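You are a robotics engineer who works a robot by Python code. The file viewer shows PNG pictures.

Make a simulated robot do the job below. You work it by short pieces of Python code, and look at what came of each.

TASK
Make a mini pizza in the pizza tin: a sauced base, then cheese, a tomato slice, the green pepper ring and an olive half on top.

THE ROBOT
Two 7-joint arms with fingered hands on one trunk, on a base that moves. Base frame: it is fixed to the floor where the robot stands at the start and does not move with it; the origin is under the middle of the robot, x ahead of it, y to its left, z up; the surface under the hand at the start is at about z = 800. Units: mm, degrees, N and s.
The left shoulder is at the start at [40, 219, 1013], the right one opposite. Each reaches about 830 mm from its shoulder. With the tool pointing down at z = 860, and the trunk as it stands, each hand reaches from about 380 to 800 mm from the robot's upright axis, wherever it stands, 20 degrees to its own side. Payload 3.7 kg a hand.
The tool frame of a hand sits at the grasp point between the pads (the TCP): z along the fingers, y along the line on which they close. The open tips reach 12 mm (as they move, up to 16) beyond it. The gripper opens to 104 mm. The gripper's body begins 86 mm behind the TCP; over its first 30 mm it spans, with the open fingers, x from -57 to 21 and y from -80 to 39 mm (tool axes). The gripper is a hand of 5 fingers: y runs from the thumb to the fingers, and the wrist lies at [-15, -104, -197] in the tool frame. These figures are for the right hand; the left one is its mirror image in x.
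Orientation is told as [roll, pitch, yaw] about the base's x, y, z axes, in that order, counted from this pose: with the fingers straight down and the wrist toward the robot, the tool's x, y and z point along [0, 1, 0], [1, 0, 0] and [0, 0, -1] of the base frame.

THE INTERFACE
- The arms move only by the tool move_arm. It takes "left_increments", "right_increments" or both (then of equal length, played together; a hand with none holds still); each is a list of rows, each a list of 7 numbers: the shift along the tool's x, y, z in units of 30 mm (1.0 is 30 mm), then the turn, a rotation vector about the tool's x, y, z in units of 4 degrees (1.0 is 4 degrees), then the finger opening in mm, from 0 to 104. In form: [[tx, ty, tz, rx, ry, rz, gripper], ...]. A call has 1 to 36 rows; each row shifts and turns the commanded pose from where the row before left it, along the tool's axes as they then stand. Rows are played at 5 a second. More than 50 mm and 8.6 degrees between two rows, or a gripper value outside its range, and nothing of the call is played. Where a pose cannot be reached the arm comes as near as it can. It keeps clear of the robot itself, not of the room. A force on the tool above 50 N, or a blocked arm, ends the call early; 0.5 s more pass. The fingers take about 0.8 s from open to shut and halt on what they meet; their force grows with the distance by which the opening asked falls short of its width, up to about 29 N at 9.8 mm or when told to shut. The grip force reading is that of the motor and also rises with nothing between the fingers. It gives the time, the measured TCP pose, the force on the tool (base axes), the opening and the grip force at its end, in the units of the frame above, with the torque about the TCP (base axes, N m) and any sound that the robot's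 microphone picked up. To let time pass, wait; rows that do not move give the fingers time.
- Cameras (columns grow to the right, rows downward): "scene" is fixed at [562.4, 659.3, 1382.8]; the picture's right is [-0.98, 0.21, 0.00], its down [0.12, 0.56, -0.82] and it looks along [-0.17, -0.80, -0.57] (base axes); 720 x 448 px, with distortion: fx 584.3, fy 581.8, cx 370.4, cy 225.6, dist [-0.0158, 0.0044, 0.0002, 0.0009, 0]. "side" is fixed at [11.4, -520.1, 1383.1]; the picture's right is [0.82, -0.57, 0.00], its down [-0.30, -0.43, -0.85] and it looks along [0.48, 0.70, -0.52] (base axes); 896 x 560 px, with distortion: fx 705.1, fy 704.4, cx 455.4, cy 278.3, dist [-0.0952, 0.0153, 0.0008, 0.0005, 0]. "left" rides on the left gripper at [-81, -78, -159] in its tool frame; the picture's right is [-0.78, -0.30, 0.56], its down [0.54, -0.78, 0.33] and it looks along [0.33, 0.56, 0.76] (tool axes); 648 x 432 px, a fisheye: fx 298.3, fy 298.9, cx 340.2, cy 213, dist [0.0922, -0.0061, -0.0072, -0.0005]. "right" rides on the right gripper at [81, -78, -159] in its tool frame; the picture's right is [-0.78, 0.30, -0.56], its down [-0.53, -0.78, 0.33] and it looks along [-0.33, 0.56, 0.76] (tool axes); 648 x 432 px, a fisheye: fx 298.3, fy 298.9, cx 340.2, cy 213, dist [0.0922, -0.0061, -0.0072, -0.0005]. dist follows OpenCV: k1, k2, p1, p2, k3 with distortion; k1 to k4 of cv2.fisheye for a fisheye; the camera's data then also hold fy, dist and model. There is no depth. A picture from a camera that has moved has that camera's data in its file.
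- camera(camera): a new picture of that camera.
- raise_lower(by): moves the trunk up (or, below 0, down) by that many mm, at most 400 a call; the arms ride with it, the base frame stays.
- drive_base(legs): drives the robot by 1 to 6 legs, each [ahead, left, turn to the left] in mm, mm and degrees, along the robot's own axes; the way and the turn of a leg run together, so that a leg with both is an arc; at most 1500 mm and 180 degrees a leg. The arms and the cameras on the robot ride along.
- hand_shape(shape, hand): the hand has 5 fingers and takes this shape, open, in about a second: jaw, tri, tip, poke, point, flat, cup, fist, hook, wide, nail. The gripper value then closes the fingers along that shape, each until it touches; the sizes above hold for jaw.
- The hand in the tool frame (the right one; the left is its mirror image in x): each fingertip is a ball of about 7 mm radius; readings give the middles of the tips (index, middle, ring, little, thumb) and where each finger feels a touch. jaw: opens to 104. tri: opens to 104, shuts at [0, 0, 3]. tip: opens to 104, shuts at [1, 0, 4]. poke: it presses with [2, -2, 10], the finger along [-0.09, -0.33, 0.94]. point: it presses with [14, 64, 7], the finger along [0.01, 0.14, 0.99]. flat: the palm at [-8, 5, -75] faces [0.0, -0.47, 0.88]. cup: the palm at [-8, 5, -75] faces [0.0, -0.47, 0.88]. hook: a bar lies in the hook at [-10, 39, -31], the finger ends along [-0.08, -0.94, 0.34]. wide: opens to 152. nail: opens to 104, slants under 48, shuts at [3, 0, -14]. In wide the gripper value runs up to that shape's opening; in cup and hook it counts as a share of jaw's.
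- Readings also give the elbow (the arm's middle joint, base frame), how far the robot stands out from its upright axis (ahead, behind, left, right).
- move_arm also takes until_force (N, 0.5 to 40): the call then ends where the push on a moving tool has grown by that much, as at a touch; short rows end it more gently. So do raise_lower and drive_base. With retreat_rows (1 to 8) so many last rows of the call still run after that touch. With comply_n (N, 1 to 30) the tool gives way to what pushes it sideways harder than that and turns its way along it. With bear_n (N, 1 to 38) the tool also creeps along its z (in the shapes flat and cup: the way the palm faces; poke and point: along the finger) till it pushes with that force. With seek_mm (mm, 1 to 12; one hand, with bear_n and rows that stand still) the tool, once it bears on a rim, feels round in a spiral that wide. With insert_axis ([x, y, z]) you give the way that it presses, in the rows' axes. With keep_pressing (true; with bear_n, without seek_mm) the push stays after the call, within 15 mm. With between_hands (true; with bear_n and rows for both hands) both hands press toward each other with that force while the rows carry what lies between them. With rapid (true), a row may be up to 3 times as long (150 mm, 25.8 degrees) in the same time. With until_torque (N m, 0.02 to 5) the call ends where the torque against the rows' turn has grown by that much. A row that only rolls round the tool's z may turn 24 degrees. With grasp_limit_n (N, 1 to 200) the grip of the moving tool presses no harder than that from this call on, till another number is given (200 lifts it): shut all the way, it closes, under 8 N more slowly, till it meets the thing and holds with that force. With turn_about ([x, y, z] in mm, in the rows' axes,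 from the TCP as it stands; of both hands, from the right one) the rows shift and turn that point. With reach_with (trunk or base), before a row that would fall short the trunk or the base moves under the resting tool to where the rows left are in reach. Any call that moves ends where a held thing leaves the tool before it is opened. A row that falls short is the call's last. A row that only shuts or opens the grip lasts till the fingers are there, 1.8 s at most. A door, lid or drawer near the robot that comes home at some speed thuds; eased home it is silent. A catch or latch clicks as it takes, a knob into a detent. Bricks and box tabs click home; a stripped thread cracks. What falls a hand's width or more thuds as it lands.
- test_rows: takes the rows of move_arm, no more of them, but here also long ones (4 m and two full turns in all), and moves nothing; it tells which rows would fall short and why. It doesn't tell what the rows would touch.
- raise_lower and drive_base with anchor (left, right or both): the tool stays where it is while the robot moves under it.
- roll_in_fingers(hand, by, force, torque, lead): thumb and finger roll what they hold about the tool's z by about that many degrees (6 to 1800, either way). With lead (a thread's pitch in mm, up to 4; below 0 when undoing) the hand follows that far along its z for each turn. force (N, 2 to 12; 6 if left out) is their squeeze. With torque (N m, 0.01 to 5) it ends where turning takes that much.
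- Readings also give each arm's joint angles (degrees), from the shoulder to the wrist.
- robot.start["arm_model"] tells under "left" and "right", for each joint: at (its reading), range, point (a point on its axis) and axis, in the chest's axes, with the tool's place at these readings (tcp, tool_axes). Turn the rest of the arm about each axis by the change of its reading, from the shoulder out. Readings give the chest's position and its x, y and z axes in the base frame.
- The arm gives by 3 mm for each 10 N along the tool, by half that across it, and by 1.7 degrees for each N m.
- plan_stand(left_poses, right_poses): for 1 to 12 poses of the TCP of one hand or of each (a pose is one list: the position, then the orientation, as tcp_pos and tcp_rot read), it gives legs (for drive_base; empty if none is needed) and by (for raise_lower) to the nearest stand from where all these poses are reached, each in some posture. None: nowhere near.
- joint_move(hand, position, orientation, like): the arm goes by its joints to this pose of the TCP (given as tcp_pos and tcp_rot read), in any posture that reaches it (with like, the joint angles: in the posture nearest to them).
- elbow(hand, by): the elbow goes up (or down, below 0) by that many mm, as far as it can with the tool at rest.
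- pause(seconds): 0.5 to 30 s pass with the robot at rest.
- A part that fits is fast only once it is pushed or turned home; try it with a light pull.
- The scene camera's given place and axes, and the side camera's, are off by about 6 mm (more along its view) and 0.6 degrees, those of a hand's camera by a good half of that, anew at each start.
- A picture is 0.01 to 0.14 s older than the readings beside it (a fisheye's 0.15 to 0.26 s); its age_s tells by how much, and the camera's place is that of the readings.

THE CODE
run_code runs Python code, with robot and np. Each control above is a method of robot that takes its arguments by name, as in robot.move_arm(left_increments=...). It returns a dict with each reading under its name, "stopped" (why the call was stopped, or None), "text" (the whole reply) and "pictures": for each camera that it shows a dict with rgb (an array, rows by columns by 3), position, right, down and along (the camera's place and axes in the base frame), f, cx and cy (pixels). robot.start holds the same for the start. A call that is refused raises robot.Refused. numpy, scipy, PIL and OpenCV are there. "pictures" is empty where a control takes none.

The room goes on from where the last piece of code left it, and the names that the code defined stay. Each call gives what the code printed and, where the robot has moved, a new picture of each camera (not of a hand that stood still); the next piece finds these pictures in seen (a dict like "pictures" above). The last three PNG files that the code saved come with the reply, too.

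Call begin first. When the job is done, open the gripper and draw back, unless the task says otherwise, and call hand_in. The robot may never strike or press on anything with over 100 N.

Request:
begin()

```text
The code runs in /workdir/runs/start0.
time: 0.0
left_tcp_pos: [571.7, 165.8, 1057.4]
left_tcp_rot: [-0.1, 0.1, 0.1]
left_force: [1.2, -1.4, -0.6]
left_moment: [-0.03, 0.0, 0.01]
left_gripper_width: 103.5
left_grip_force: 0.0
left_shape: jaw
left_fingertips: [[-5.7, 57.5, 2.8], [11.7, 58.8, 4.2], [28.2, 59.8, -0.8], [43.5, 58.2, -19.2], [-0.4, -58.6, 2.5]]
left_joint angles: [91.0, 21.8, -39.3, 80.6, 47.8, -113.0, 34.5]
left_elbow: [338.8, 323.3, 1033.2]
right_tcp_pos: [462.1, -194.6, 1118.7]
right_tcp_rot: [-0.1, 0.1, 0.0]
right_force: [0.6, -0.2, -0.1]
right_moment: [-0.01, 0.02, -0.02]
right_gripper_width: 103.6
right_grip_force: 0.0
right_shape: jaw
right_fingertips: [[6.5, 58.0, 3.8], [-11.4, 59.0, 4.0], [-27.7, 59.4, 0.0], [-43.3, 56.3, -18.3], [0.9, -58.2, 2.0]]
right_joint angles: [109.2, 38.3, -54.4, 96.2, -102.5, 115.1, -129.2]
right_elbow: [279.5, -405.8, 1108.0]
trunk travel left (down, up): [-250.0, 221.0]
robot x, y, heading: [-1.0, 1.5, -0.4]
stands out: [648.0, 418.0, 403.0, 482.0]
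chest position: [2.2, -0.2, 1012.4]
chest axes: [[1.0, 0.0, -0.0021], [0.0, 1.0, 0.0003], [0.0021, -0.0003, 1.0]]
at 0 s; pictures: scene, right, left, side
```

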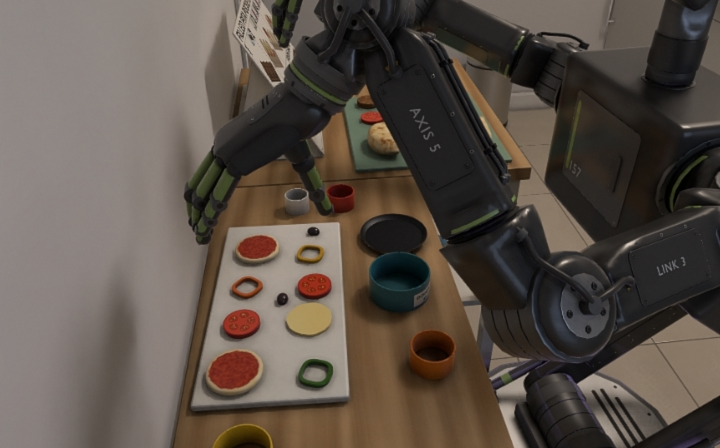

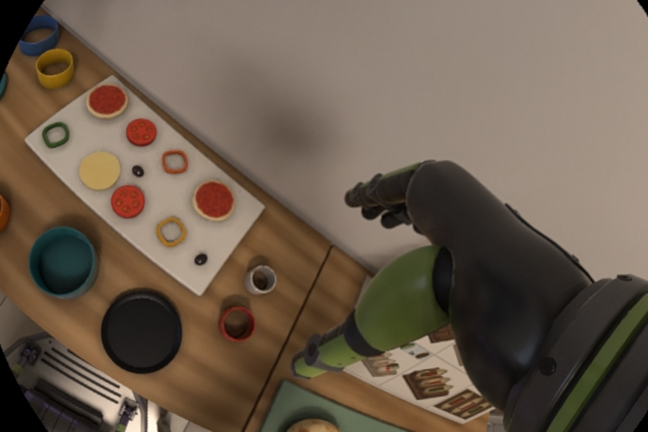

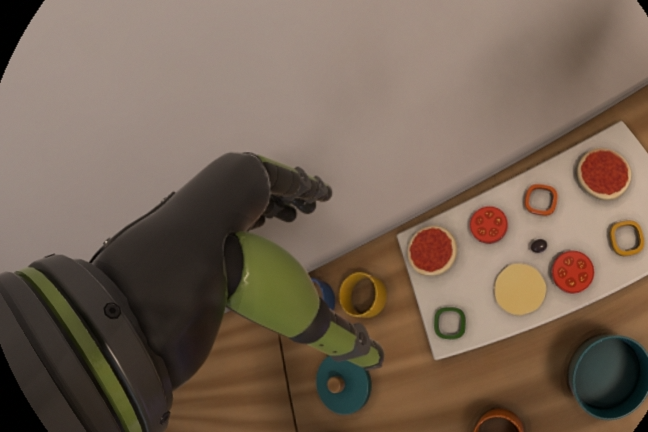

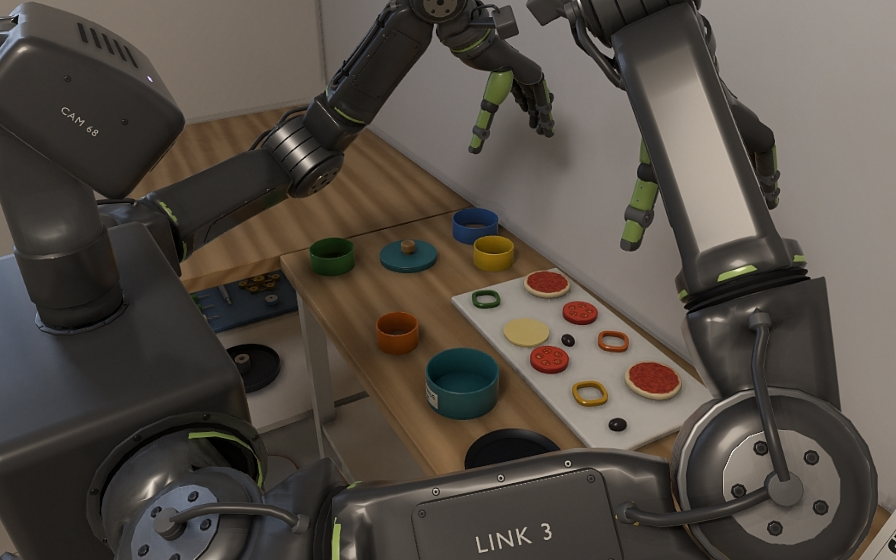

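```python
import cv2, numpy as np
from PIL import Image
S=robot.start
print(S.keys())
for k,p in S['pictures'].items():
    print(k,{a:(b if a!='rgb' else b.shape) for a,b in p.items()})
print(S['arm_model'])
def crop(p,box,s,name):
    im=Image.fromarray(p['rgb']).crop(box)
    im=im.resize((int(im.width*s),int(im.height*s)),Image.BICUBIC); im.save(name)
P=S['pictures']
crop(P['scene'],(170,170,490,448),3.5,'a.png')
crop(P['side'],(360,220,740,480),3.2,'b.png')
crop(P['right'],(0,40,320,400),3,'c.png')
```

```text
dict_keys(['stopped', 'text', 'time', 'left_tcp_pos', 'left_tcp_rot', 'left_force', 'left_moment', 'left_gripper_width', 'left_grip_force', 'left_shape', 'left_fingertips', 'left_joint angles', 'left_elbow', 'right_tcp_pos', 'right_tcp_rot', 'right_force', 'right_moment', 'right_gripper_width', 'right_grip_force', 'right_shape', 'right_fingertips', 'right_joint angles', 'right_elbow', 'trunk travel left (down, up)', 'robot x, y, heading', 'stands out', 'chest position', 'chest axes', 'pictures', 'arm_model'])
scene {'position': array([ 562.4,  659.3, 1382.8]), 'right': array([-0.9775,  0.2109,  0.    ]), 'down': array([ 0.1212,  0.5617, -0.8184]), 'along': array([-0.1726, -0.8   , -0.5747]), 'f': 584.3, 'cx': 370.4, 'cy': 225.6, 'fy': 581.8, 'dist': array([-0.0158,  0.0044,  0.0002,  0.0009,  0.    ]), 'model': 'radial', 'age_s': 0.036, 'rgb': (448, 720, 3)}
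right {'position': array([ 384.3, -113.9, 1275.7]), 'right': array([ 0.2965, -0.7761,  0.5566]), 'down': array([-0.7775, -0.5345, -0.3313]), 'along': array([ 0.5546, -0.3346, -0.7618]), 'f': 298.3, 'cx': 340.2, 'cy': 213.0, 'fy': 298.9, 'dist': array([ 0.0922, -0.0061, -0.0072, -0.0005]), 'model': 'fisheye', 'age_s': 0.173, 'rgb': (432, 648, 3)}
left {'position': array([ 494.1,   85.3, 1215.8]), 'right': array([-0.2953, -0.7767, -0.5563]), 'down': array([-0.7788,  0.533 , -0.3308]), 'along': array([ 0.5535,  0.3355, -0.7623]), 'f': 298.3, 'cx': 340.2, 'cy': 213.0, 'fy': 298.9, 'dist': array([ 0.0922, -0.0061, -0.0072, -0.0005]), 'model': 'fisheye', 'age_s': 0.241, 'rgb': (432, 648, 3)}
side {'position': array([  11.4, -520.1, 1383.1]), 'right': array([ 0.8237, -0.567 ,  0.    ]), 'down': array([-0.297 , -0.4314, -0.8519]), 'along': array([ 0.483 ,  0.7017, -0.5237]), 'f': 705.1, 'cx': 455.4, 'cy': 278.3, 'fy': 704.4, 'dist': array([-0.0952,  0.0153,  0.0008,  0.0005,  0.    ]), 'model': 'radial', 'age_s': 0.089, 'rgb': (560, 896, 3)}
{'left': {'at': [91.01, 21.78, -39.35, 80.59, 47.79, -113.04, 34.48], 'range': [[-66.0, 170.0], [-23.0, 147.0], [-147.0, 147.0], [2.0, 144.0], [-164.0, 164.0], [-115.0, 115.0], [-172.0, 172.0]], 'point': [[37.9, 151.0, 0.6], [37.9, 219.5, 0.6], [126.3, 254.8, 2.3], [336.8, 325.4, 21.9], [389.0, 285.9, 91.9], [462.4, 182.4, 245.3], [495.6, 182.4, 201.5]], 'axis': [[0.0, -1.0, 0.0003], [-0.0196, 0.0003, 0.9998], [-0.9284, -0.3711, -0.0181], [0.2994, -0.7183, -0.628], [-0.369, 0.5199, -0.7705], [-0.4506, -0.8251, -0.341], [-0.6036, 0.0002, 0.7973]], 'slides': [False, False, False, False, False, False, False], 'tcp': [567.4, 167.4, 48.3], 'tool_axes': [[-0.001, 1.0, -0.001], [1.0, 0.001, 0.0023], [0.0023, -0.001, -1.0]]}, 'right': {'at': [109.21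, 38.3, -54.38, 96.25, -102.47, 115.07, -129.24], 'range': [[-66.0, 170.0], [-23.0, 147.0], [-147.0, 147.0], [2.0, 144.0], [-164.0, 164.0], [-115.0, 115.0], [-172.0, 172.0]], 'point': [[37.9, -150.3, 0.7], [37.9, -218.8, 0.7], [108.4, -277.8, 25.5], [278.5, -402.6, 97.5], [312.6, -347.8, 168.3], [352.5, -208.1, 304.4], [385.7, -208.1, 260.6]], 'axis': [[0.0, -1.0, 0.0003], [0.3309, -0.0003, -0.9437], [0.7405, -0.6198, 0.2599], [-0.6097, -0.4568, 0.6478], [0.2004, 0.7018, 0.6836], [-0.6172, 0.6324, -0.4682], [0.6043, -0.0002, -0.7968]], 'slides': [False, False, False, False, False, False, False], 'tcp': [457.5, -193.1, 107.5], 'tool_axes': [[-0.0001, 1.0, -0.0003], [1.0, 0.0001, 0.0031], [0.0031, -0.0003, -1.0]]}}
at 0 s; pictures: a.png, b.png, c.png
```

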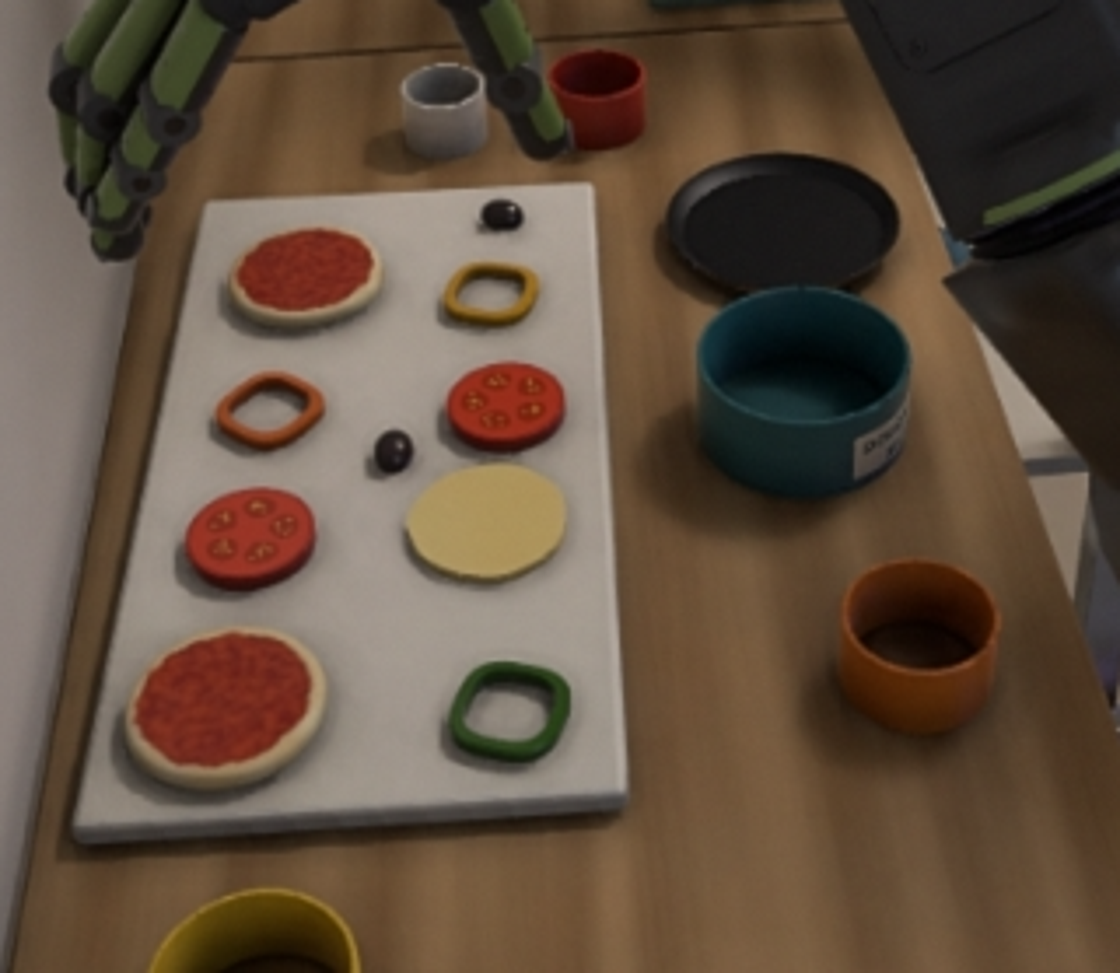

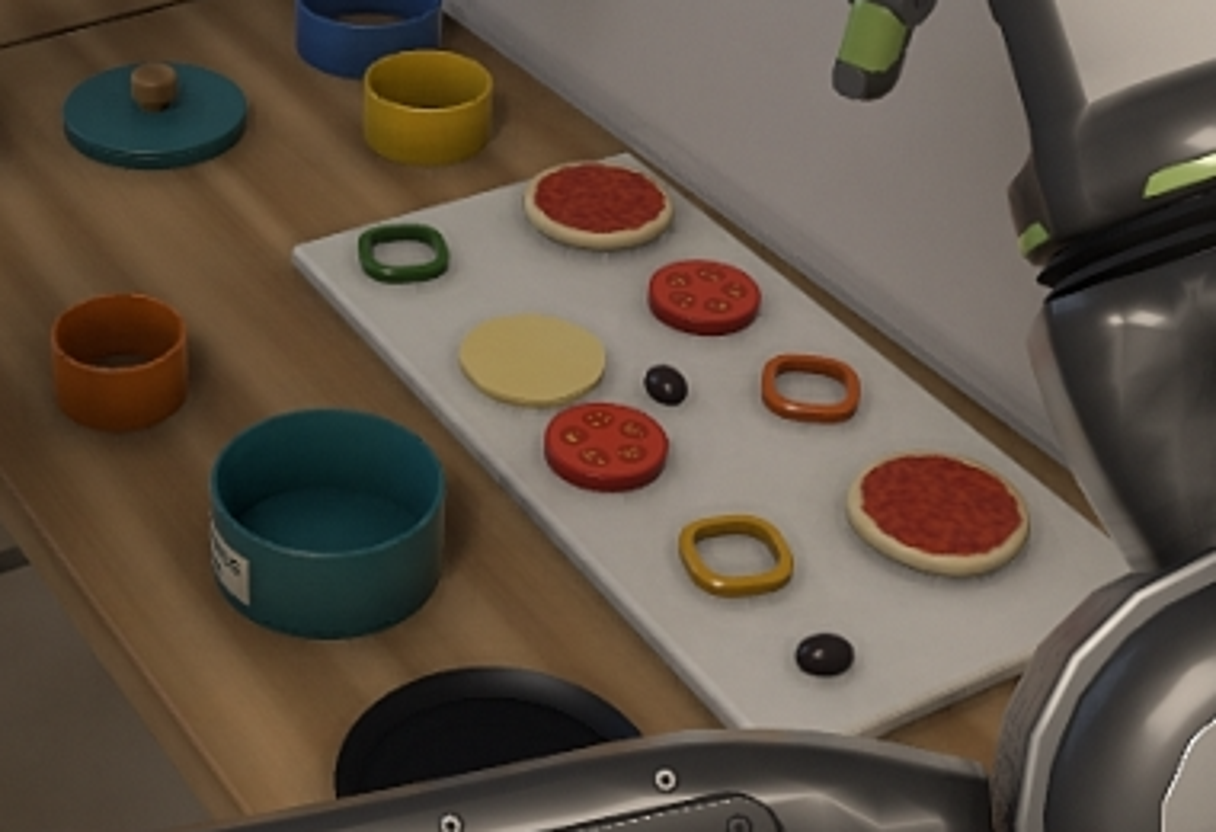

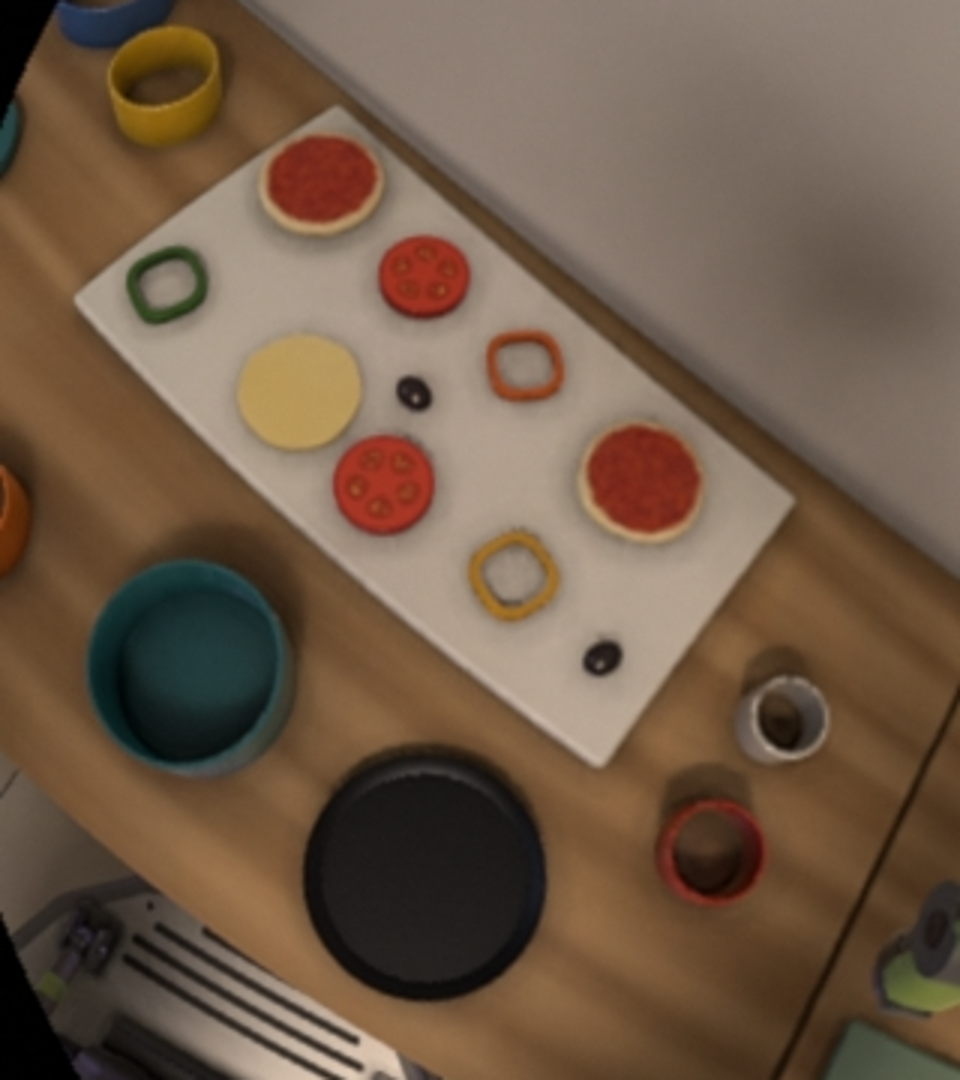

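```python
from scipy.spatial.transform import Rotation as Rot
from scipy.optimize import least_squares
def Kof(p): return np.array([[p['f'],0,p['cx']],[0,p['fy'],p['cy']],[0,0,1.]])
def Rof(p):
    R=np.array([p['right'],p['down'],p['along']],float); u,s,v=np.linalg.svd(R); return u@v
def ray(p,uv):
    uv=np.array(uv,float).reshape(-1,1,2)
    if p['model']=='fisheye': n=cv2.fisheye.undistortPoints(uv,Kof(p),np.array(p['dist'],float))
    else: n=cv2.undistortPoints(uv,Kof(p),np.array(p['dist'],float))
    n=n.reshape(-1,2); d=np.c_[n,np.ones(len(n))]@Rof(p)
    return d/np.linalg.norm(d,axis=1)[:,None]
def proj(p,X):
    X=np.array(X,float).reshape(-1,3); c=(X-p['position'])@Rof(p).T
    if p['model']=='fisheye':
        r=np.hypot(c[:,0],c[:,1]); th=np.arctan2(r,c[:,2]); k=p['dist']
        td=th*(1+k[0]*th**2+k[1]*th**4+k[2]*th**6+k[3]*th**8); s=td/np.maximum(r,1e-9)
        return np.c_[p['f']*c[:,0]*s+p['cx'],p['fy']*c[:,1]*s+p['cy']]
    uv,_=cv2.projectPoints(c,np.zeros(3),np.zeros(3),Kof(p),np.array(p['dist'],float)); return uv.reshape(-1,2)
def onz(p,uv,z):
    d=ray(p,uv); t=(z-p['position'][2])/d[:,2]; return p['position']+d*t[:,None]
def tri(obs):
    A=np.zeros((3,3));b=np.zeros(3)
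    for p,uv in obs:
        d=ray(p,uv)[0]; M=np.eye(3)-np.outer(d,d); w=1/np.linalg.norm(p['position']-np.array([550,0,810]))**2*p['f']**2; A+=M*w; b+=w*M@p['position']
    X=np.linalg.solve(A,b); return X,[np.round(proj(p,X)[0]-uv,1).tolist() for p,uv in obs]
sc=lambda x,y:(170+x/3.5-.5,170+y/3.5-.5)
sd=lambda x,y:(360+x/3.2-.5,220+y/3.2-.5)
rt=lambda x,y:(x/3-.5,40+y/3-.5)
O={'base1':[sc(224,701),sd(599,198),rt(321,179),(432,249)],
'base2':[sc(306,270),sd(940,506),rt(644,479),(604,173)],
'tomA':[sc(251,533),sd(706,291),rt(425,273),(489,224)],
'tomB':[sc(506,401),sd(606,440),rt(383,483),(573,271)],
'cheese':[sc(487,520),sd(532,357),rt(299,392),(520,289)],
'green':[sc(511,708),sd(403,251),rt(167,284),(450,323)],
'orange':[sc(270,408),sd(811,386),rt(525,365),(540,200)],
'yellow':[sc(491,292),sd(737,553),rt(514,575),(627,238)],
'olive1':[sc(393,451),sd(666,384),rt(414,393),(539,246)],
'olive2':[sc(502,215),sd(825,654),rt(603,658),None],
'tin':[sc(783,222),None,rt(425,877),None],
'c1':[sc(74,828),sd(628,153),rt(337,105),(397,235)],
'c2':[sc(626,794),sd(294,248),rt(75,299),(435,359)],
'c3':[sc(593,183),None,rt(599,767),None],
'c4':[sc(206,201),None,rt(796,501),(622,122)],
'teal':[sc(804,355),sd(328,482),rt(187,668),None],
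'org':[sc(920,615),sd(119,331),None,None]}
cams=['scene','side','right','left']
for k,v in O.items():
    X,e=tri([(P[c],u) for c,u in zip(cams,v) if u is not None]); print(k,X.round(1),e)
def topview(p,z,x0,x1,y0,y1,s=2.5):
    # rows: x from x1 down to x0 ; columns: y from y1 to y0
    xs=np.arange(x1,x0,-1/s); ys=np.arange(y1,y0,-1/s)
    XX,YY=np.meshgrid(xs,ys,indexing='ij')
    uv=proj(p,np.c_[XX.ravel(),YY.ravel(),np.full(XX.size,z)]).astype(np.float32).reshape(XX.shape+(2,))
    return cv2.remap(np.ascontiguousarray(p['rgb']),uv[...,0],uv[...,1],cv2.INTER_CUBIC)
def grid(im,x0,x1,y0,y1,s,step=50):
    im=im.copy()
    for x in np.arange(np.ceil(x0/step)*step,x1,step):
        r=int(round((x1-x)*s)); cv2.line(im,(0,r),(im.shape[1],r),(0,255,255),1); cv2.putText(im,str(int(x)),(2,r-2),0,0.4,(255,255,0),1)
    for y in np.arange(np.ceil(y0/step)*step,y1,step):
        c=int(round((y1-y)*s)); cv2.line(im,(c,0),(c,im.shape[0]),(0,255,255),1); cv2.putText(im,str(int(y)),(c+2,12),0,0.4,(255,255,0),1)
    return im
for c,n in (('scene','a'),('right','b'),('side','c')):
    Image.fromarray(grid(topview(P[c],812,330,720,-300,300,2),330,720,-300,300,2)).save(n+'.png')
```

```text
base1 [633.4 146.9 824.8] [[-7.1, -0.7], [-2.3, -1.0], [1.4, 1.1], [2.3, 3.4]]
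base2 [ 593.3 -100.1  824. ] [[-6.9, 0.6], [-3.7, -1.0], [0.7, 1.1], [4.7, 2.4]]
tomA [622.5  63.  823.3] [[-7.3, -0.2], [-2.9, -1.2], [0.8, 1.5], [3.4, 2.9]]
tomB [516.1   7.1 822.3] [[-6.9, 0.7], [-3.0, -0.9], [1.2, 0.8], [3.8, 4.0]]
cheese [531.3  72.1 818.8] [[-6.5, 0.6], [-2.7, -1.0], [1.3, 0.6], [3.2, 3.5]]
green [535.  169.1 819.9] [[-7.1, 0.6], [-2.4, -1.2], [1.0, 0.9], [2.8, 3.4]]
orange [612.9 -11.5 820.4] [[-7.1, 0.7], [-3.3, -1.3], [0.6, 0.9], [4.8, 2.5]]
yellow [512.9 -71.8 819.6] [[-6.8, 0.7], [-3.5, -0.7], [0.9, 1.2], [3.9, 3.2]]
olive1 [564.5  24.6 819.6] [[-6.8, 0.4], [-3.0, -1.1], [0.9, 1.1], [3.6, 3.1]]
olive2 [ 497.1 -132.   821.1] [[-4.8, -0.9], [-4.8, 0.1], [0.7, 3.3]]
tin [ 363.8 -103.8  814.5] [[-2.8, 0.0], [-3.0, 3.4]]
c1 [684.9 184.3 814.9] [[-7.1, -0.4], [-2.5, -1.5], [1.2, 1.3], [2.8, 2.5]]
c2 [501.4 208.8 812.5] [[-7.4, 0.8], [-2.5, -1.1], [1.2, 0.6], [2.5, 3.5]]
c3 [ 447.2 -151.   818.5] [[-2.8, -0.5], [-3.0, 3.2]]
c4 [ 634.4 -172.8  821.1] [[-4.9, -0.7], [-2.0, -0.7], [3.9, 3.1]]
teal [390.6  26.1 843.8] [[-5.1, -0.9], [-4.4, 0.3], [0.0, 1.7]]
org [382.4 167.2 834.1] [[-4.9, -1.1], [-3.7, 0.6]]
at 0 s; pictures: a.png, b.png, c.png
```

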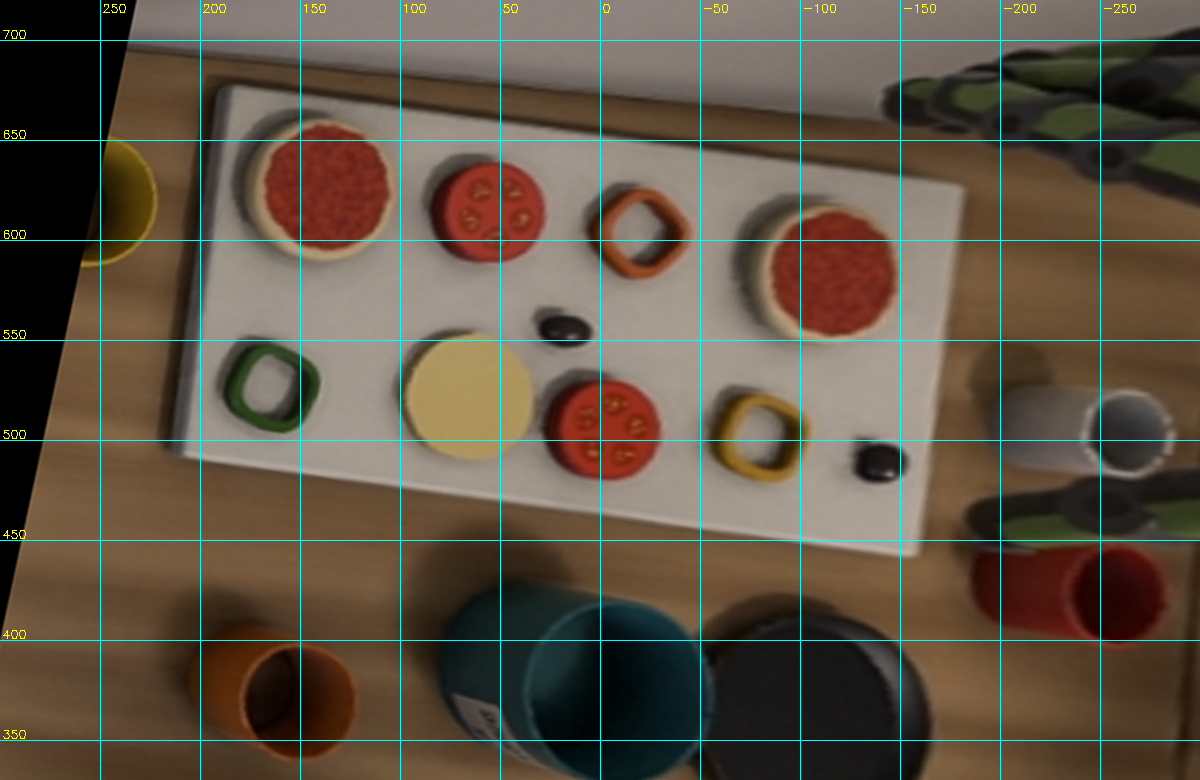

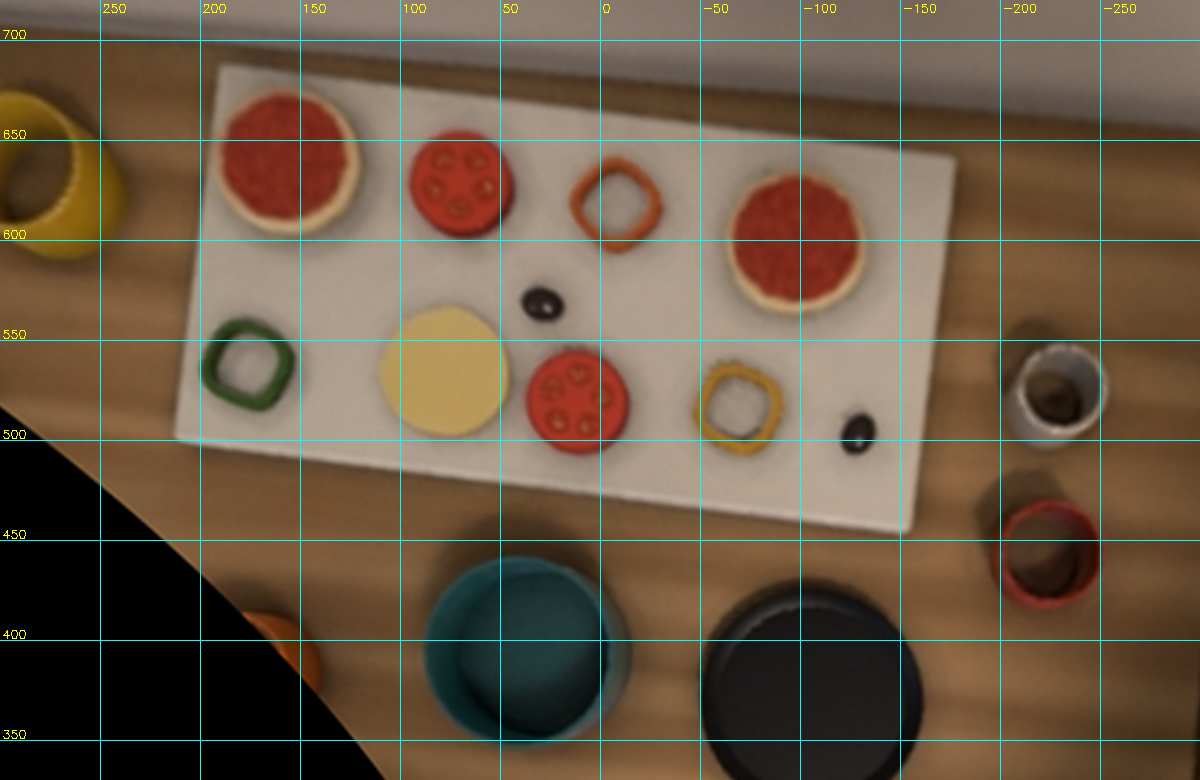

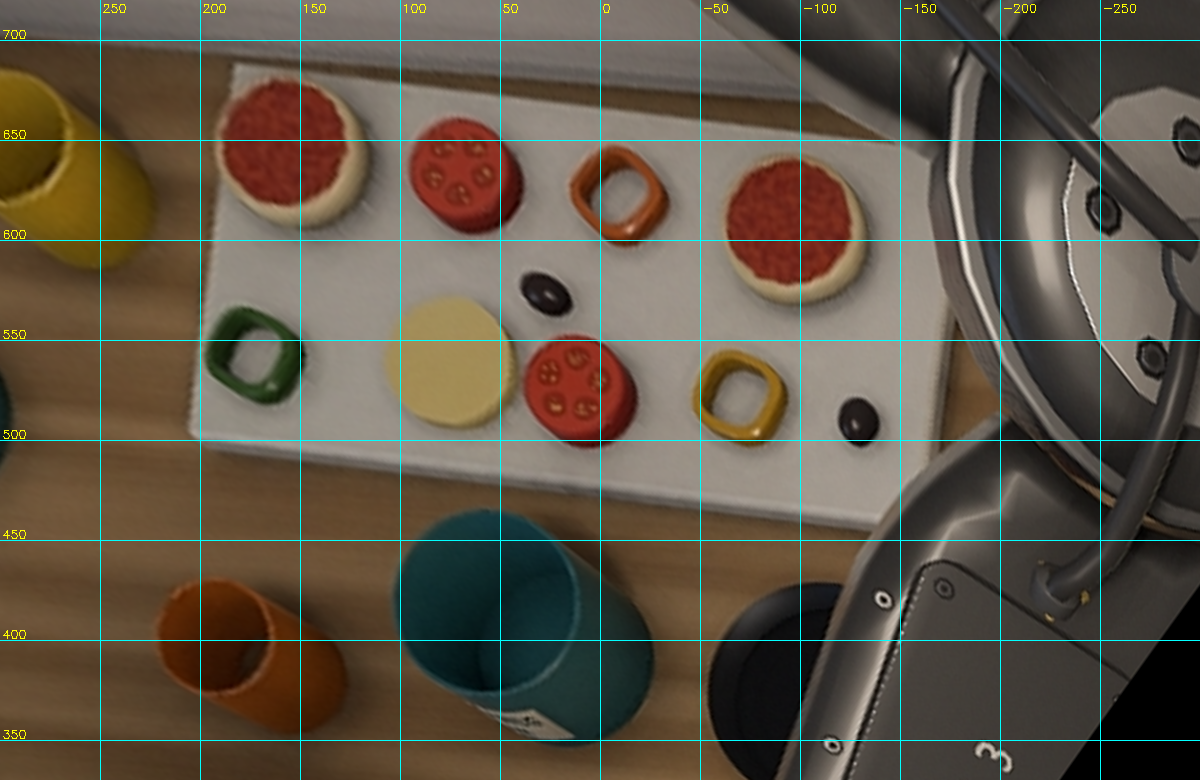

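```python
R0=np.array([[0,1,0],[1,0,0],[0,0,-1.]]).T
def RR(rpy): return Rot.from_euler('xyz',rpy,degrees=True).as_matrix()@R0
def rpy_of(R): return Rot.from_matrix(R@R0.T).as_euler('xyz',degrees=True)
last=dict(S)
GR={'left':103.5,'right':103.5}
def upd(r):
    for k,v in r.items():
        if k!='pictures': last[k]=v
    return r
def pose(h): return np.array(last[h+'_tcp_pos'],float),RR(last[h+'_tcp_rot'])
def rows_to(p0,Ra,p1,Rb,g0,g1,step=25,ang=6,n=None):
    rv=Rot.from_matrix(Ra.T@Rb).as_rotvec(degrees=True); d=np.array(p1,float)-p0
    if n is None: n=int(max(1,np.ceil(np.linalg.norm(d)/step),np.ceil(np.linalg.norm(rv)/ang)))
    rows=[];R=Ra.copy()
    for i in range(n):
        t=R.T@d/n
        rows.append([*(t/30),*(rv/n/4),float(g0+(g1-g0)*(i+1)/n)])
        R=R@Rot.from_rotvec(rv/n,degrees=True).as_matrix()
    return [[float(a) for a in r] for r in rows]
def brief(r,h):
    keys=['tcp_pos','tcp_rot','force','moment','gripper_width','grip_force']
    s=' '.join(f"{k}={r.get(h+'_'+k)}" for k in keys)
    ex={k:v for k,v in r.items() if ('touch' in k or 'sound' in k or 'feel' in k) and not k.startswith('left' if h=='right' else 'right')}
    print(f"t={r.get('time')} {h}: {s} stopped={r.get('stopped')}",ex if ex else '')
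def go(h,pos=None,rpy=None,g=None,step=25,ang=6,n=None,quiet=False,hold=0,**kw):
    p0,Ra=pose(h)
    p1=p0 if pos is None else np.array(pos,float); Rb=Ra if rpy is None else RR(rpy)
    g1=GR[h] if g is None else g
    rows=rows_to(p0,Ra,p1,Rb,g1,g1,step,ang,n)+[[0,0,0,0,0,0,float(g1)]]*hold
    GR[h]=g1
    while rows:
        r=upd(robot.move_arm(**{h+'_increments':rows[:36]},**kw)); rows=rows[36:]
        if r['stopped']: break
    if not quiet: brief(r,h)
    return r
def test(h,wps):
    p0,Ra=pose(h); rows=[]
    for pos,rpy in wps:
        Rb=RR(rpy); rows+=rows_to(p0,Ra,pos,Rb,GR[h],GR[h],n=3); p0=np.array(pos,float);Ra=Rb
    r=robot.test_rows(**{h+'_increments':rows}); print(r['text'])
test('right',[((480,-120,1000),(0,0,0)),((560,-98,900),(0,0,0)),((595,-98,815),(0,0,0)),((595,-98,900),(0,0,0)),((368,-105,900),(0,0,0)),((368,-105,810),(0,0,0))])
test('right',[((480,-120,1000),(0,0,45)),((560,-98,900),(0,0,45)),((595,-98,815),(0,0,45)),((595,-98,900),(0,0,45)),((368,-105,900),(0,0,45)),((368,-105,810),(0,0,45))])
test('right',[((480,-120,1000),(0,0,83)),((560,-98,900),(0,0,83)),((595,-98,815),(0,0,83)),((595,-98,900),(0,0,83)),((368,-105,900),(0,0,83)),((368,-105,810),(0,0,83))])
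```

```text
every row is in reach
right fingertips at the last pose, as now bent (base frame): [[425.0, -97.0, 807.0], [426.0, -114.0, 806.0], [426.0, -131.0, 810.0], [424.0, -146.0, 829.0], [308.0, -103.0, 808.0]]
right hand would fall short: row 7, 8, 9, 10, 11, 12 (row 7: joint 7 at its end (1 is at the shoulder); short by 19.0 mm and 0.0 degrees; another posture of the arm reaches the last pose; with reach_with the robot looks for a place from which the rows are in reach)
right fingertips at the last pose, as now bent (base frame): [[404.0, -58.0, 807.0], [416.0, -70.0, 806.0], [428.0, -82.0, 810.0], [438.0, -94.0, 829.0], [325.0, -145.0, 808.0]]
right hand would fall short: row 2, 3, 4, 5, 6, 7, 8, 9, 10, 11, 12, 13, 14, 15, 16, 17, 18 (row 2: joint 7 at its end (1 is at the shoulder); short by 10.0 mm and 6.0 degrees; another posture of the arm reaches the last pose; with reach_with the robot looks for a place from which the rows are in reach)
right fingertips at the last pose, as now bent (base frame): [[369.0, -45.0, 807.0], [386.0, -46.0, 806.0], [403.0, -48.0, 810.0], [417.0, -52.0, 829.0], [360.0, -162.0, 808.0]]
at 0 s; pictures: scene, side
```

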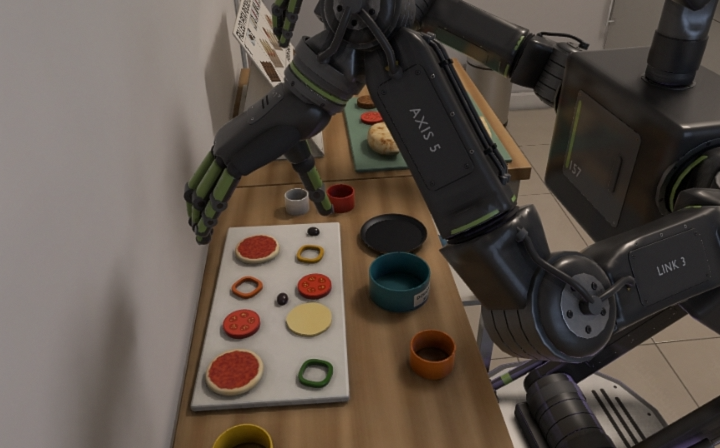

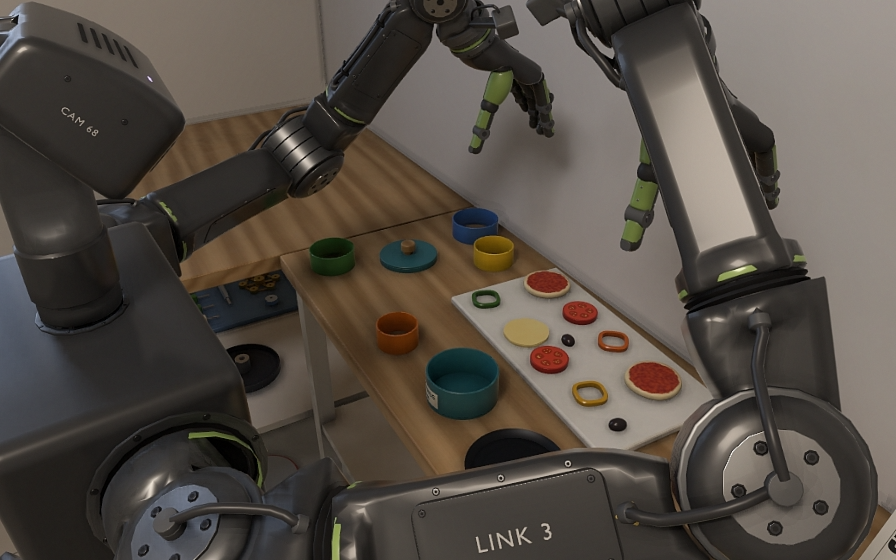

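```python
test('left',[((500,300,1040),(0,0,15)),((400,480,1000),(0,0,35))])
r=go('left',(500,300,1040),(0,0,15)); r=go('left',(400,480,1000),(0,0,35))
print(r['text'])
VIEWS=[]
def snap(c='right',store=True):
    robot.pause(seconds=0.5)
    r=robot.camera(camera=c); p=r['pictures'][c]
    if c in('right','left'):
        p['tcp']=pose(c)
    if store: VIEWS.append(p)
    return p
p=P['right']; p['tcp']=(np.array(S['right_tcp_pos']),RR(S['right_tcp_rot'])); VIEWS.append(p)
r=go('right',(480,-150,980),(0,0,0)); print(r['text'])
p=snap()
```

```text
every row is in reach
left fingertips at the last pose, as now bent (base frame): [[450.0, 510.0, 999.0], [441.0, 524.0, 998.0], [432.0, 539.0, 1002.0], [421.0, 549.0, 1021.0], [351.0, 448.0, 1000.0]]
t=2.5 left: tcp_pos=[499.3, 298.2, 1043.5] tcp_rot=[0.1, -0.1, 15.1] force=[-0.4, 0.1, 0.4] moment=[-0.01, 0.01, 0.01] gripper_width=103.5 grip_force=0.0 stopped=None 
t=4.8 left: tcp_pos=[398.6, 482.5, 998.1] tcp_rot=[-0.2, 0.2, 34.7] force=[-0.1, 0.2, -0.5] moment=[0.02, -0.02, -0.03] gripper_width=103.5 grip_force=0.0 stopped=None 
time: 4.8
left_tcp_pos: [398.6, 482.5, 998.1]
left_tcp_rot: [-0.2, 0.2, 34.7]
left_force: [-0.1, 0.2, -0.5]
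left_moment: [0.02, -0.02, -0.03]
left_gripper_width: 103.5
left_grip_force: 0.0
left_shape: jaw
left_fingertips: [[-5.7, 57.5, 2.8], [11.7, 58.8, 4.2], [28.2, 59.8, -0.8], [43.5, 58.2, -19.2], [-0.4, -58.6, 2.5]]
left_joint angles: [95.0, 84.8, -58.4, 109.4, 70.8, -103.1, 49.9]
left_elbow: [85.4, 533.2, 1030.0]
right_tcp_pos: [461.6, -192.4, 1118.0]
right_tcp_rot: [-0.1, 0.1, 0.0]
right_force: [0.1, 0.2, 0.5]
right_moment: [0.01, 0.0, -0.01]
right_gripper_width: 103.6
right_grip_force: 0.1
right_shape: jaw
right_fingertips: [[6.5, 58.0, 3.8], [-11.4, 59.0, 4.0], [-27.7, 59.4, 0.0], [-43.3, 56.3, -18.3], [0.9, -58.2, 2.0]]
right_joint angles: [109.0, 38.4, -54.6, 96.4, -102.5, 114.8, -129.2]
right_elbow: [279.0, -401.9, 1108.9]
left joints allow a turn about the tool's z of: [110.0, -20.0]
trunk travel left (down, up): [-250.0, 221.0]
robot x, y, heading: [-1.0, 1.5, -0.4]
stands out: [538.0, 418.0, 599.0, 481.0]
chest position: [0.6, 1.7, 1014.5]
chest axes: [[1.0, 0.0, -0.0007], [0.0, 1.0, -0.0012], [0.0007, 0.0012, 1.0]]
t=7.0 right: tcp_pos=[479.4, -150.2, 980.9] tcp_rot=[-0.2, 0.1, 0.0] force=[-0.5, -0.6, 0.0] moment=[0.01, -0.01, -0.01] gripper_width=103.6 grip_force=0.1 stopped=None 
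time: 7.0
left_tcp_pos: [399.7, 481.3, 998.1]
left_tcp_rot: [-0.1, 0.1, 34.7]
left_force: [-0.3, 0.2, 0.9]
left_moment: [0.02, -0.01, -0.01]
left_gripper_width: 103.5
left_grip_force: 0.0
left_shape: jaw
left_fingertips: [[-5.7, 57.5, 2.8], [11.7, 58.8, 4.2], [28.2, 59.8, -0.8], [43.5, 58.2, -19.2], [-0.4, -58.6, 2.5]]
left_joint angles: [95.1, 84.7, -58.4, 109.3, 70.7, -103.2, 49.8]
left_elbow: [85.9, 535.7, 1029.2]
right_tcp_pos: [479.4, -150.2, 980.9]
right_tcp_rot: [-0.2, 0.1, 0.0]
right_force: [-0.5, -0.6, 0.0]
right_moment: [0.01, -0.01, -0.01]
right_gripper_width: 103.6
right_grip_force: 0.1
right_shape: jaw
right_fingertips: [[6.5, 58.0, 3.8], [-11.4, 59.0, 4.0], [-27.7, 59.4, 0.0], [-43.3, 56.3, -18.3], [0.9, -58.2, 2.0]]
right_joint angles: [101.6, 42.9, -71.7, 111.4, -106.9, 97.0, -115.5]
right_elbow: [278.9, -420.8, 1071.5]
right joints allow a turn about the tool's z of: [130.0, -40.0]
trunk travel left (down, up): [-250.0, 221.0]
robot x, y, heading: [-1.0, 1.5, -0.4]
stands out: [556.0, 419.0, 599.0, 490.0]
chest position: [0.2, 0.4, 1014.3]
chest axes: [[1.0, 0.0, -0.0008], [0.0, 1.0, -0.0011], [0.0008, 0.0011, 1.0]]
at 8 s; pictures: scene, right, left, side
```

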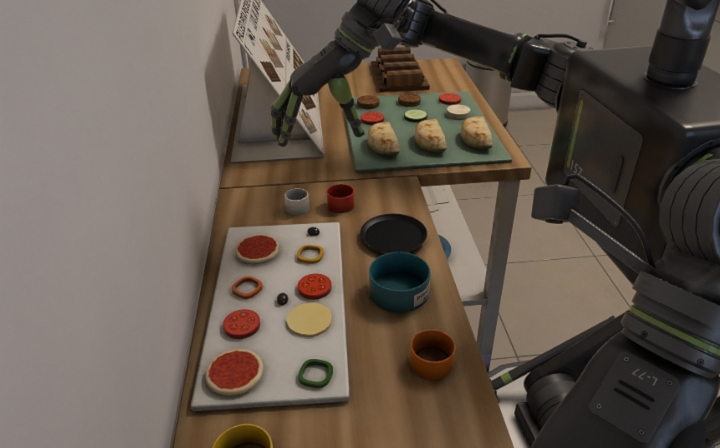

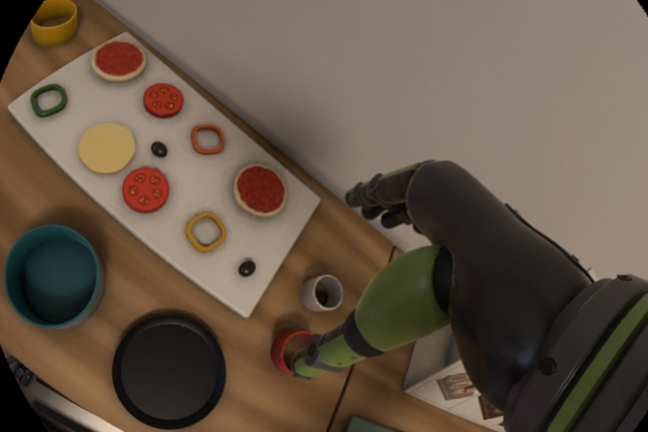

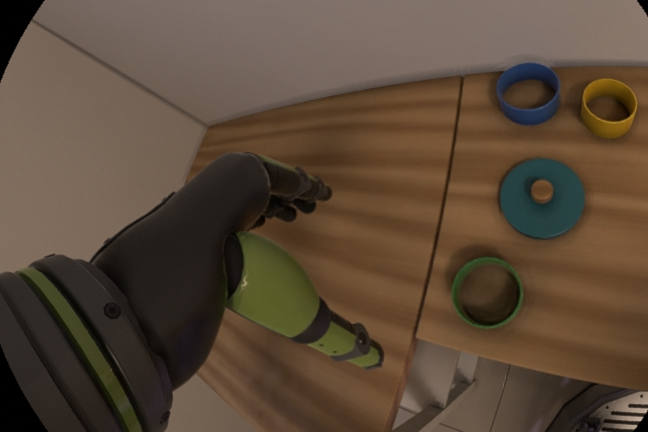

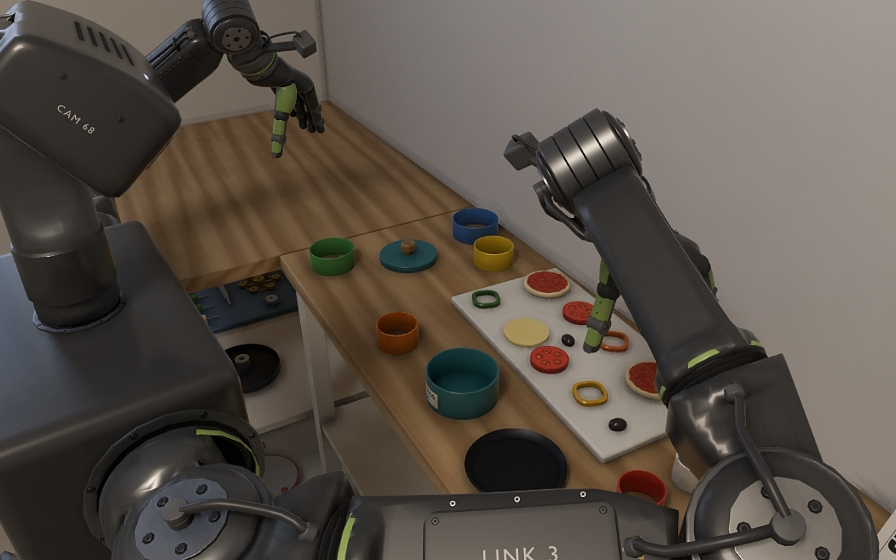

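```python
r=upd(robot.hand_shape(shape='nail',hand='right')); print(r['right_gripper_width'],r['right_fingertips'])
for g in (90,80,70,60,55,48,40,30,15,0):
    r=go('right',g=g,hold=2,quiet=True); print(g,r['right_gripper_width'],r['right_fingertips'])
    if g in (70,40):
        p=snap(store=False); Image.fromarray(p['rgb']).resize((1296,864)).save(f'n{g}.png')
r=go('right',g=80,hold=2)
for pos,rpy in [((540,-100,900),(0,0,0)),((520,0,900),(0,0,25)),((540,100,900),(0,0,10)),((540,30,900),(0,0,-35)),((430,-100,900),(0,0,-30)),((400,-120,900),(0,0,20))]:
    r=go('right',pos,rpy); p=snap(); print(last['right_joint angles'])
Image.fromarray(np.vstack([np.hstack([v['rgb'] for v in VIEWS[2+2*i:4+2*i]]) for i in range(3)])).save('a.png')
```

```text
103.5 [[0.3, 57.7, 3.0], [-8.7, -4.0, -43.4], [-25.2, -6.8, -51.1], [-37.9, -8.6, -55.3], [0.9, -58.2, 2.0]]
90 89.5 [[1.7, 51.9, 4.5], [-8.5, -4.0, -46.2], [-24.3, -5.9, -54.1], [-35.7, -7.6, -62.6], [0.1, -53.6, 2.9]]
80 80.7 [[0.3, 47.1, 3.3], [-8.5, -4.0, -46.2], [-24.3, -5.9, -54.1], [-35.7, -7.6, -62.6], [0.3, -48.1, 2.9]]
70 70.2 [[0.3, 42.3, 2.6], [-8.5, -4.0, -46.2], [-24.3, -5.9, -54.1], [-34.9, -7.8, -61.5], [-0.9, -43.2, 2.3]]
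60 59.8 [[0.2, 37.0, -4.6], [-8.5, -4.0, -46.2], [-24.3, -5.9, -54.1], [-36.7, -8.2, -62.3], [-0.6, -37.9, -6.5]]
55 55.0 [[-0.4, 34.5, -7.6], [-8.5, -4.0, -46.2], [-24.7, -6.8, -55.7], [-36.8, -8.4, -63.3], [0.1, -35.3, -9.6]]
48 49.2 [[1.0, 31.3, -13.3], [-8.5, -4.0, -46.2], [-24.7, -6.8, -55.7], [-35.6, -7.8, -61.8], [0.9, -30.7, -14.0]]
40 40.5 [[0.8, 27.9, -12.7], [-8.5, -4.0, -46.2], [-24.1, -6.6, -55.2], [-35.6, -7.8, -61.8], [1.1, -28.8, -14.8]]
30 29.0 [[1.6, 22.6, -14.6], [-8.5, -4.0, -46.2], [-24.1, -6.6, -55.2], [-35.6, -7.8, -61.8], [2.3, -22.6, -14.4]]
15 16.2 [[2.5, 15.4, -14.0], [-8.5, -4.0, -46.2], [-24.1, -6.6, -55.2], [-35.6, -7.8, -61.8], [3.4, -15.5, -15.3]]
0 0.0 [[5.1, 2.7, -13.9], [-8.6, -4.1, -51.0], [-25.3, -7.1, -58.2], [-36.2, -7.8, -64.8], [2.6, -6.1, -15.2]]
t=23.2 right: tcp_pos=[479.4, -150.2, 981.0] tcp_rot=[-0.1, 0.1, 0.0] force=[1.0, -0.1, 0.4] moment=[0.0, -0.02, 0.02] gripper_width=82.1 grip_force=0.1 stopped=None 
t=25.2 right: tcp_pos=[539.7, -99.4, 900.3] tcp_rot=[0.2, -0.2, 0.0] force=[0.0, 0.0, -0.4] moment=[-0.02, -0.01, 0.02] gripper_width=82.1 grip_force=0.1 stopped=None 
[93.4, 33.4, -78.6, 102.0, -118.9, 87.6, -113.5]
t=27.2 right: tcp_pos=[521.0, -0.4, 898.3] tcp_rot=[-0.2, 0.3, 25.0] force=[-1.0, -0.2, -0.9] moment=[0.0, 0.0, 0.0] gripper_width=82.1 grip_force=0.1 stopped=None 
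[92.5, 23.7, -77.9, 97.5, -113.6, 78.3, -130.7]
t=29.1 right: tcp_pos=[541.8, 100.0, 900.5] tcp_rot=[0.2, 0.1, 10.0] force=[-0.3, -0.5, 0.1] moment=[0.02, 0.02, -0.01] gripper_width=82.1 grip_force=0.1 stopped=None 
[95.7, 2.7, -81.5, 78.9, -119.7, 84.2, -113.9]
t=31.6 right: tcp_pos=[539.4, 30.8, 902.2] tcp_rot=[0.4, -0.2, -34.7] force=[-0.1, -0.4, 0.3] moment=[-0.02, -0.01, -0.01] gripper_width=82.1 grip_force=0.0 stopped=None 
[104.4, 0.8, -92.9, 76.3, -111.1, 102.2, -74.1]
t=34.0 right: tcp_pos=[429.1, -103.8, 900.9] tcp_rot=[0.1, -0.2, -30.1] force=[0.4, 0.7, 0.8] moment=[-0.01, 0.03, -0.02] gripper_width=82.1 grip_force=0.0 stopped=None 
[117.0, 28.7, -100.9, 120.2, -101.0, 98.4, -62.0]
t=36.7 right: tcp_pos=[400.0, -116.0, 898.8] tcp_rot=[0.1, 0.3, 19.7] force=[-0.6, 0.8, -0.3] moment=[0.04, 0.02, -0.01] gripper_width=82.1 grip_force=0.0 stopped=None 
[114.3, 50.8, -97.5, 132.3, -104.4, 71.3, -113.4]
at 37 s; pictures: scene, right, side, n70.png, n40.png, a.png
```

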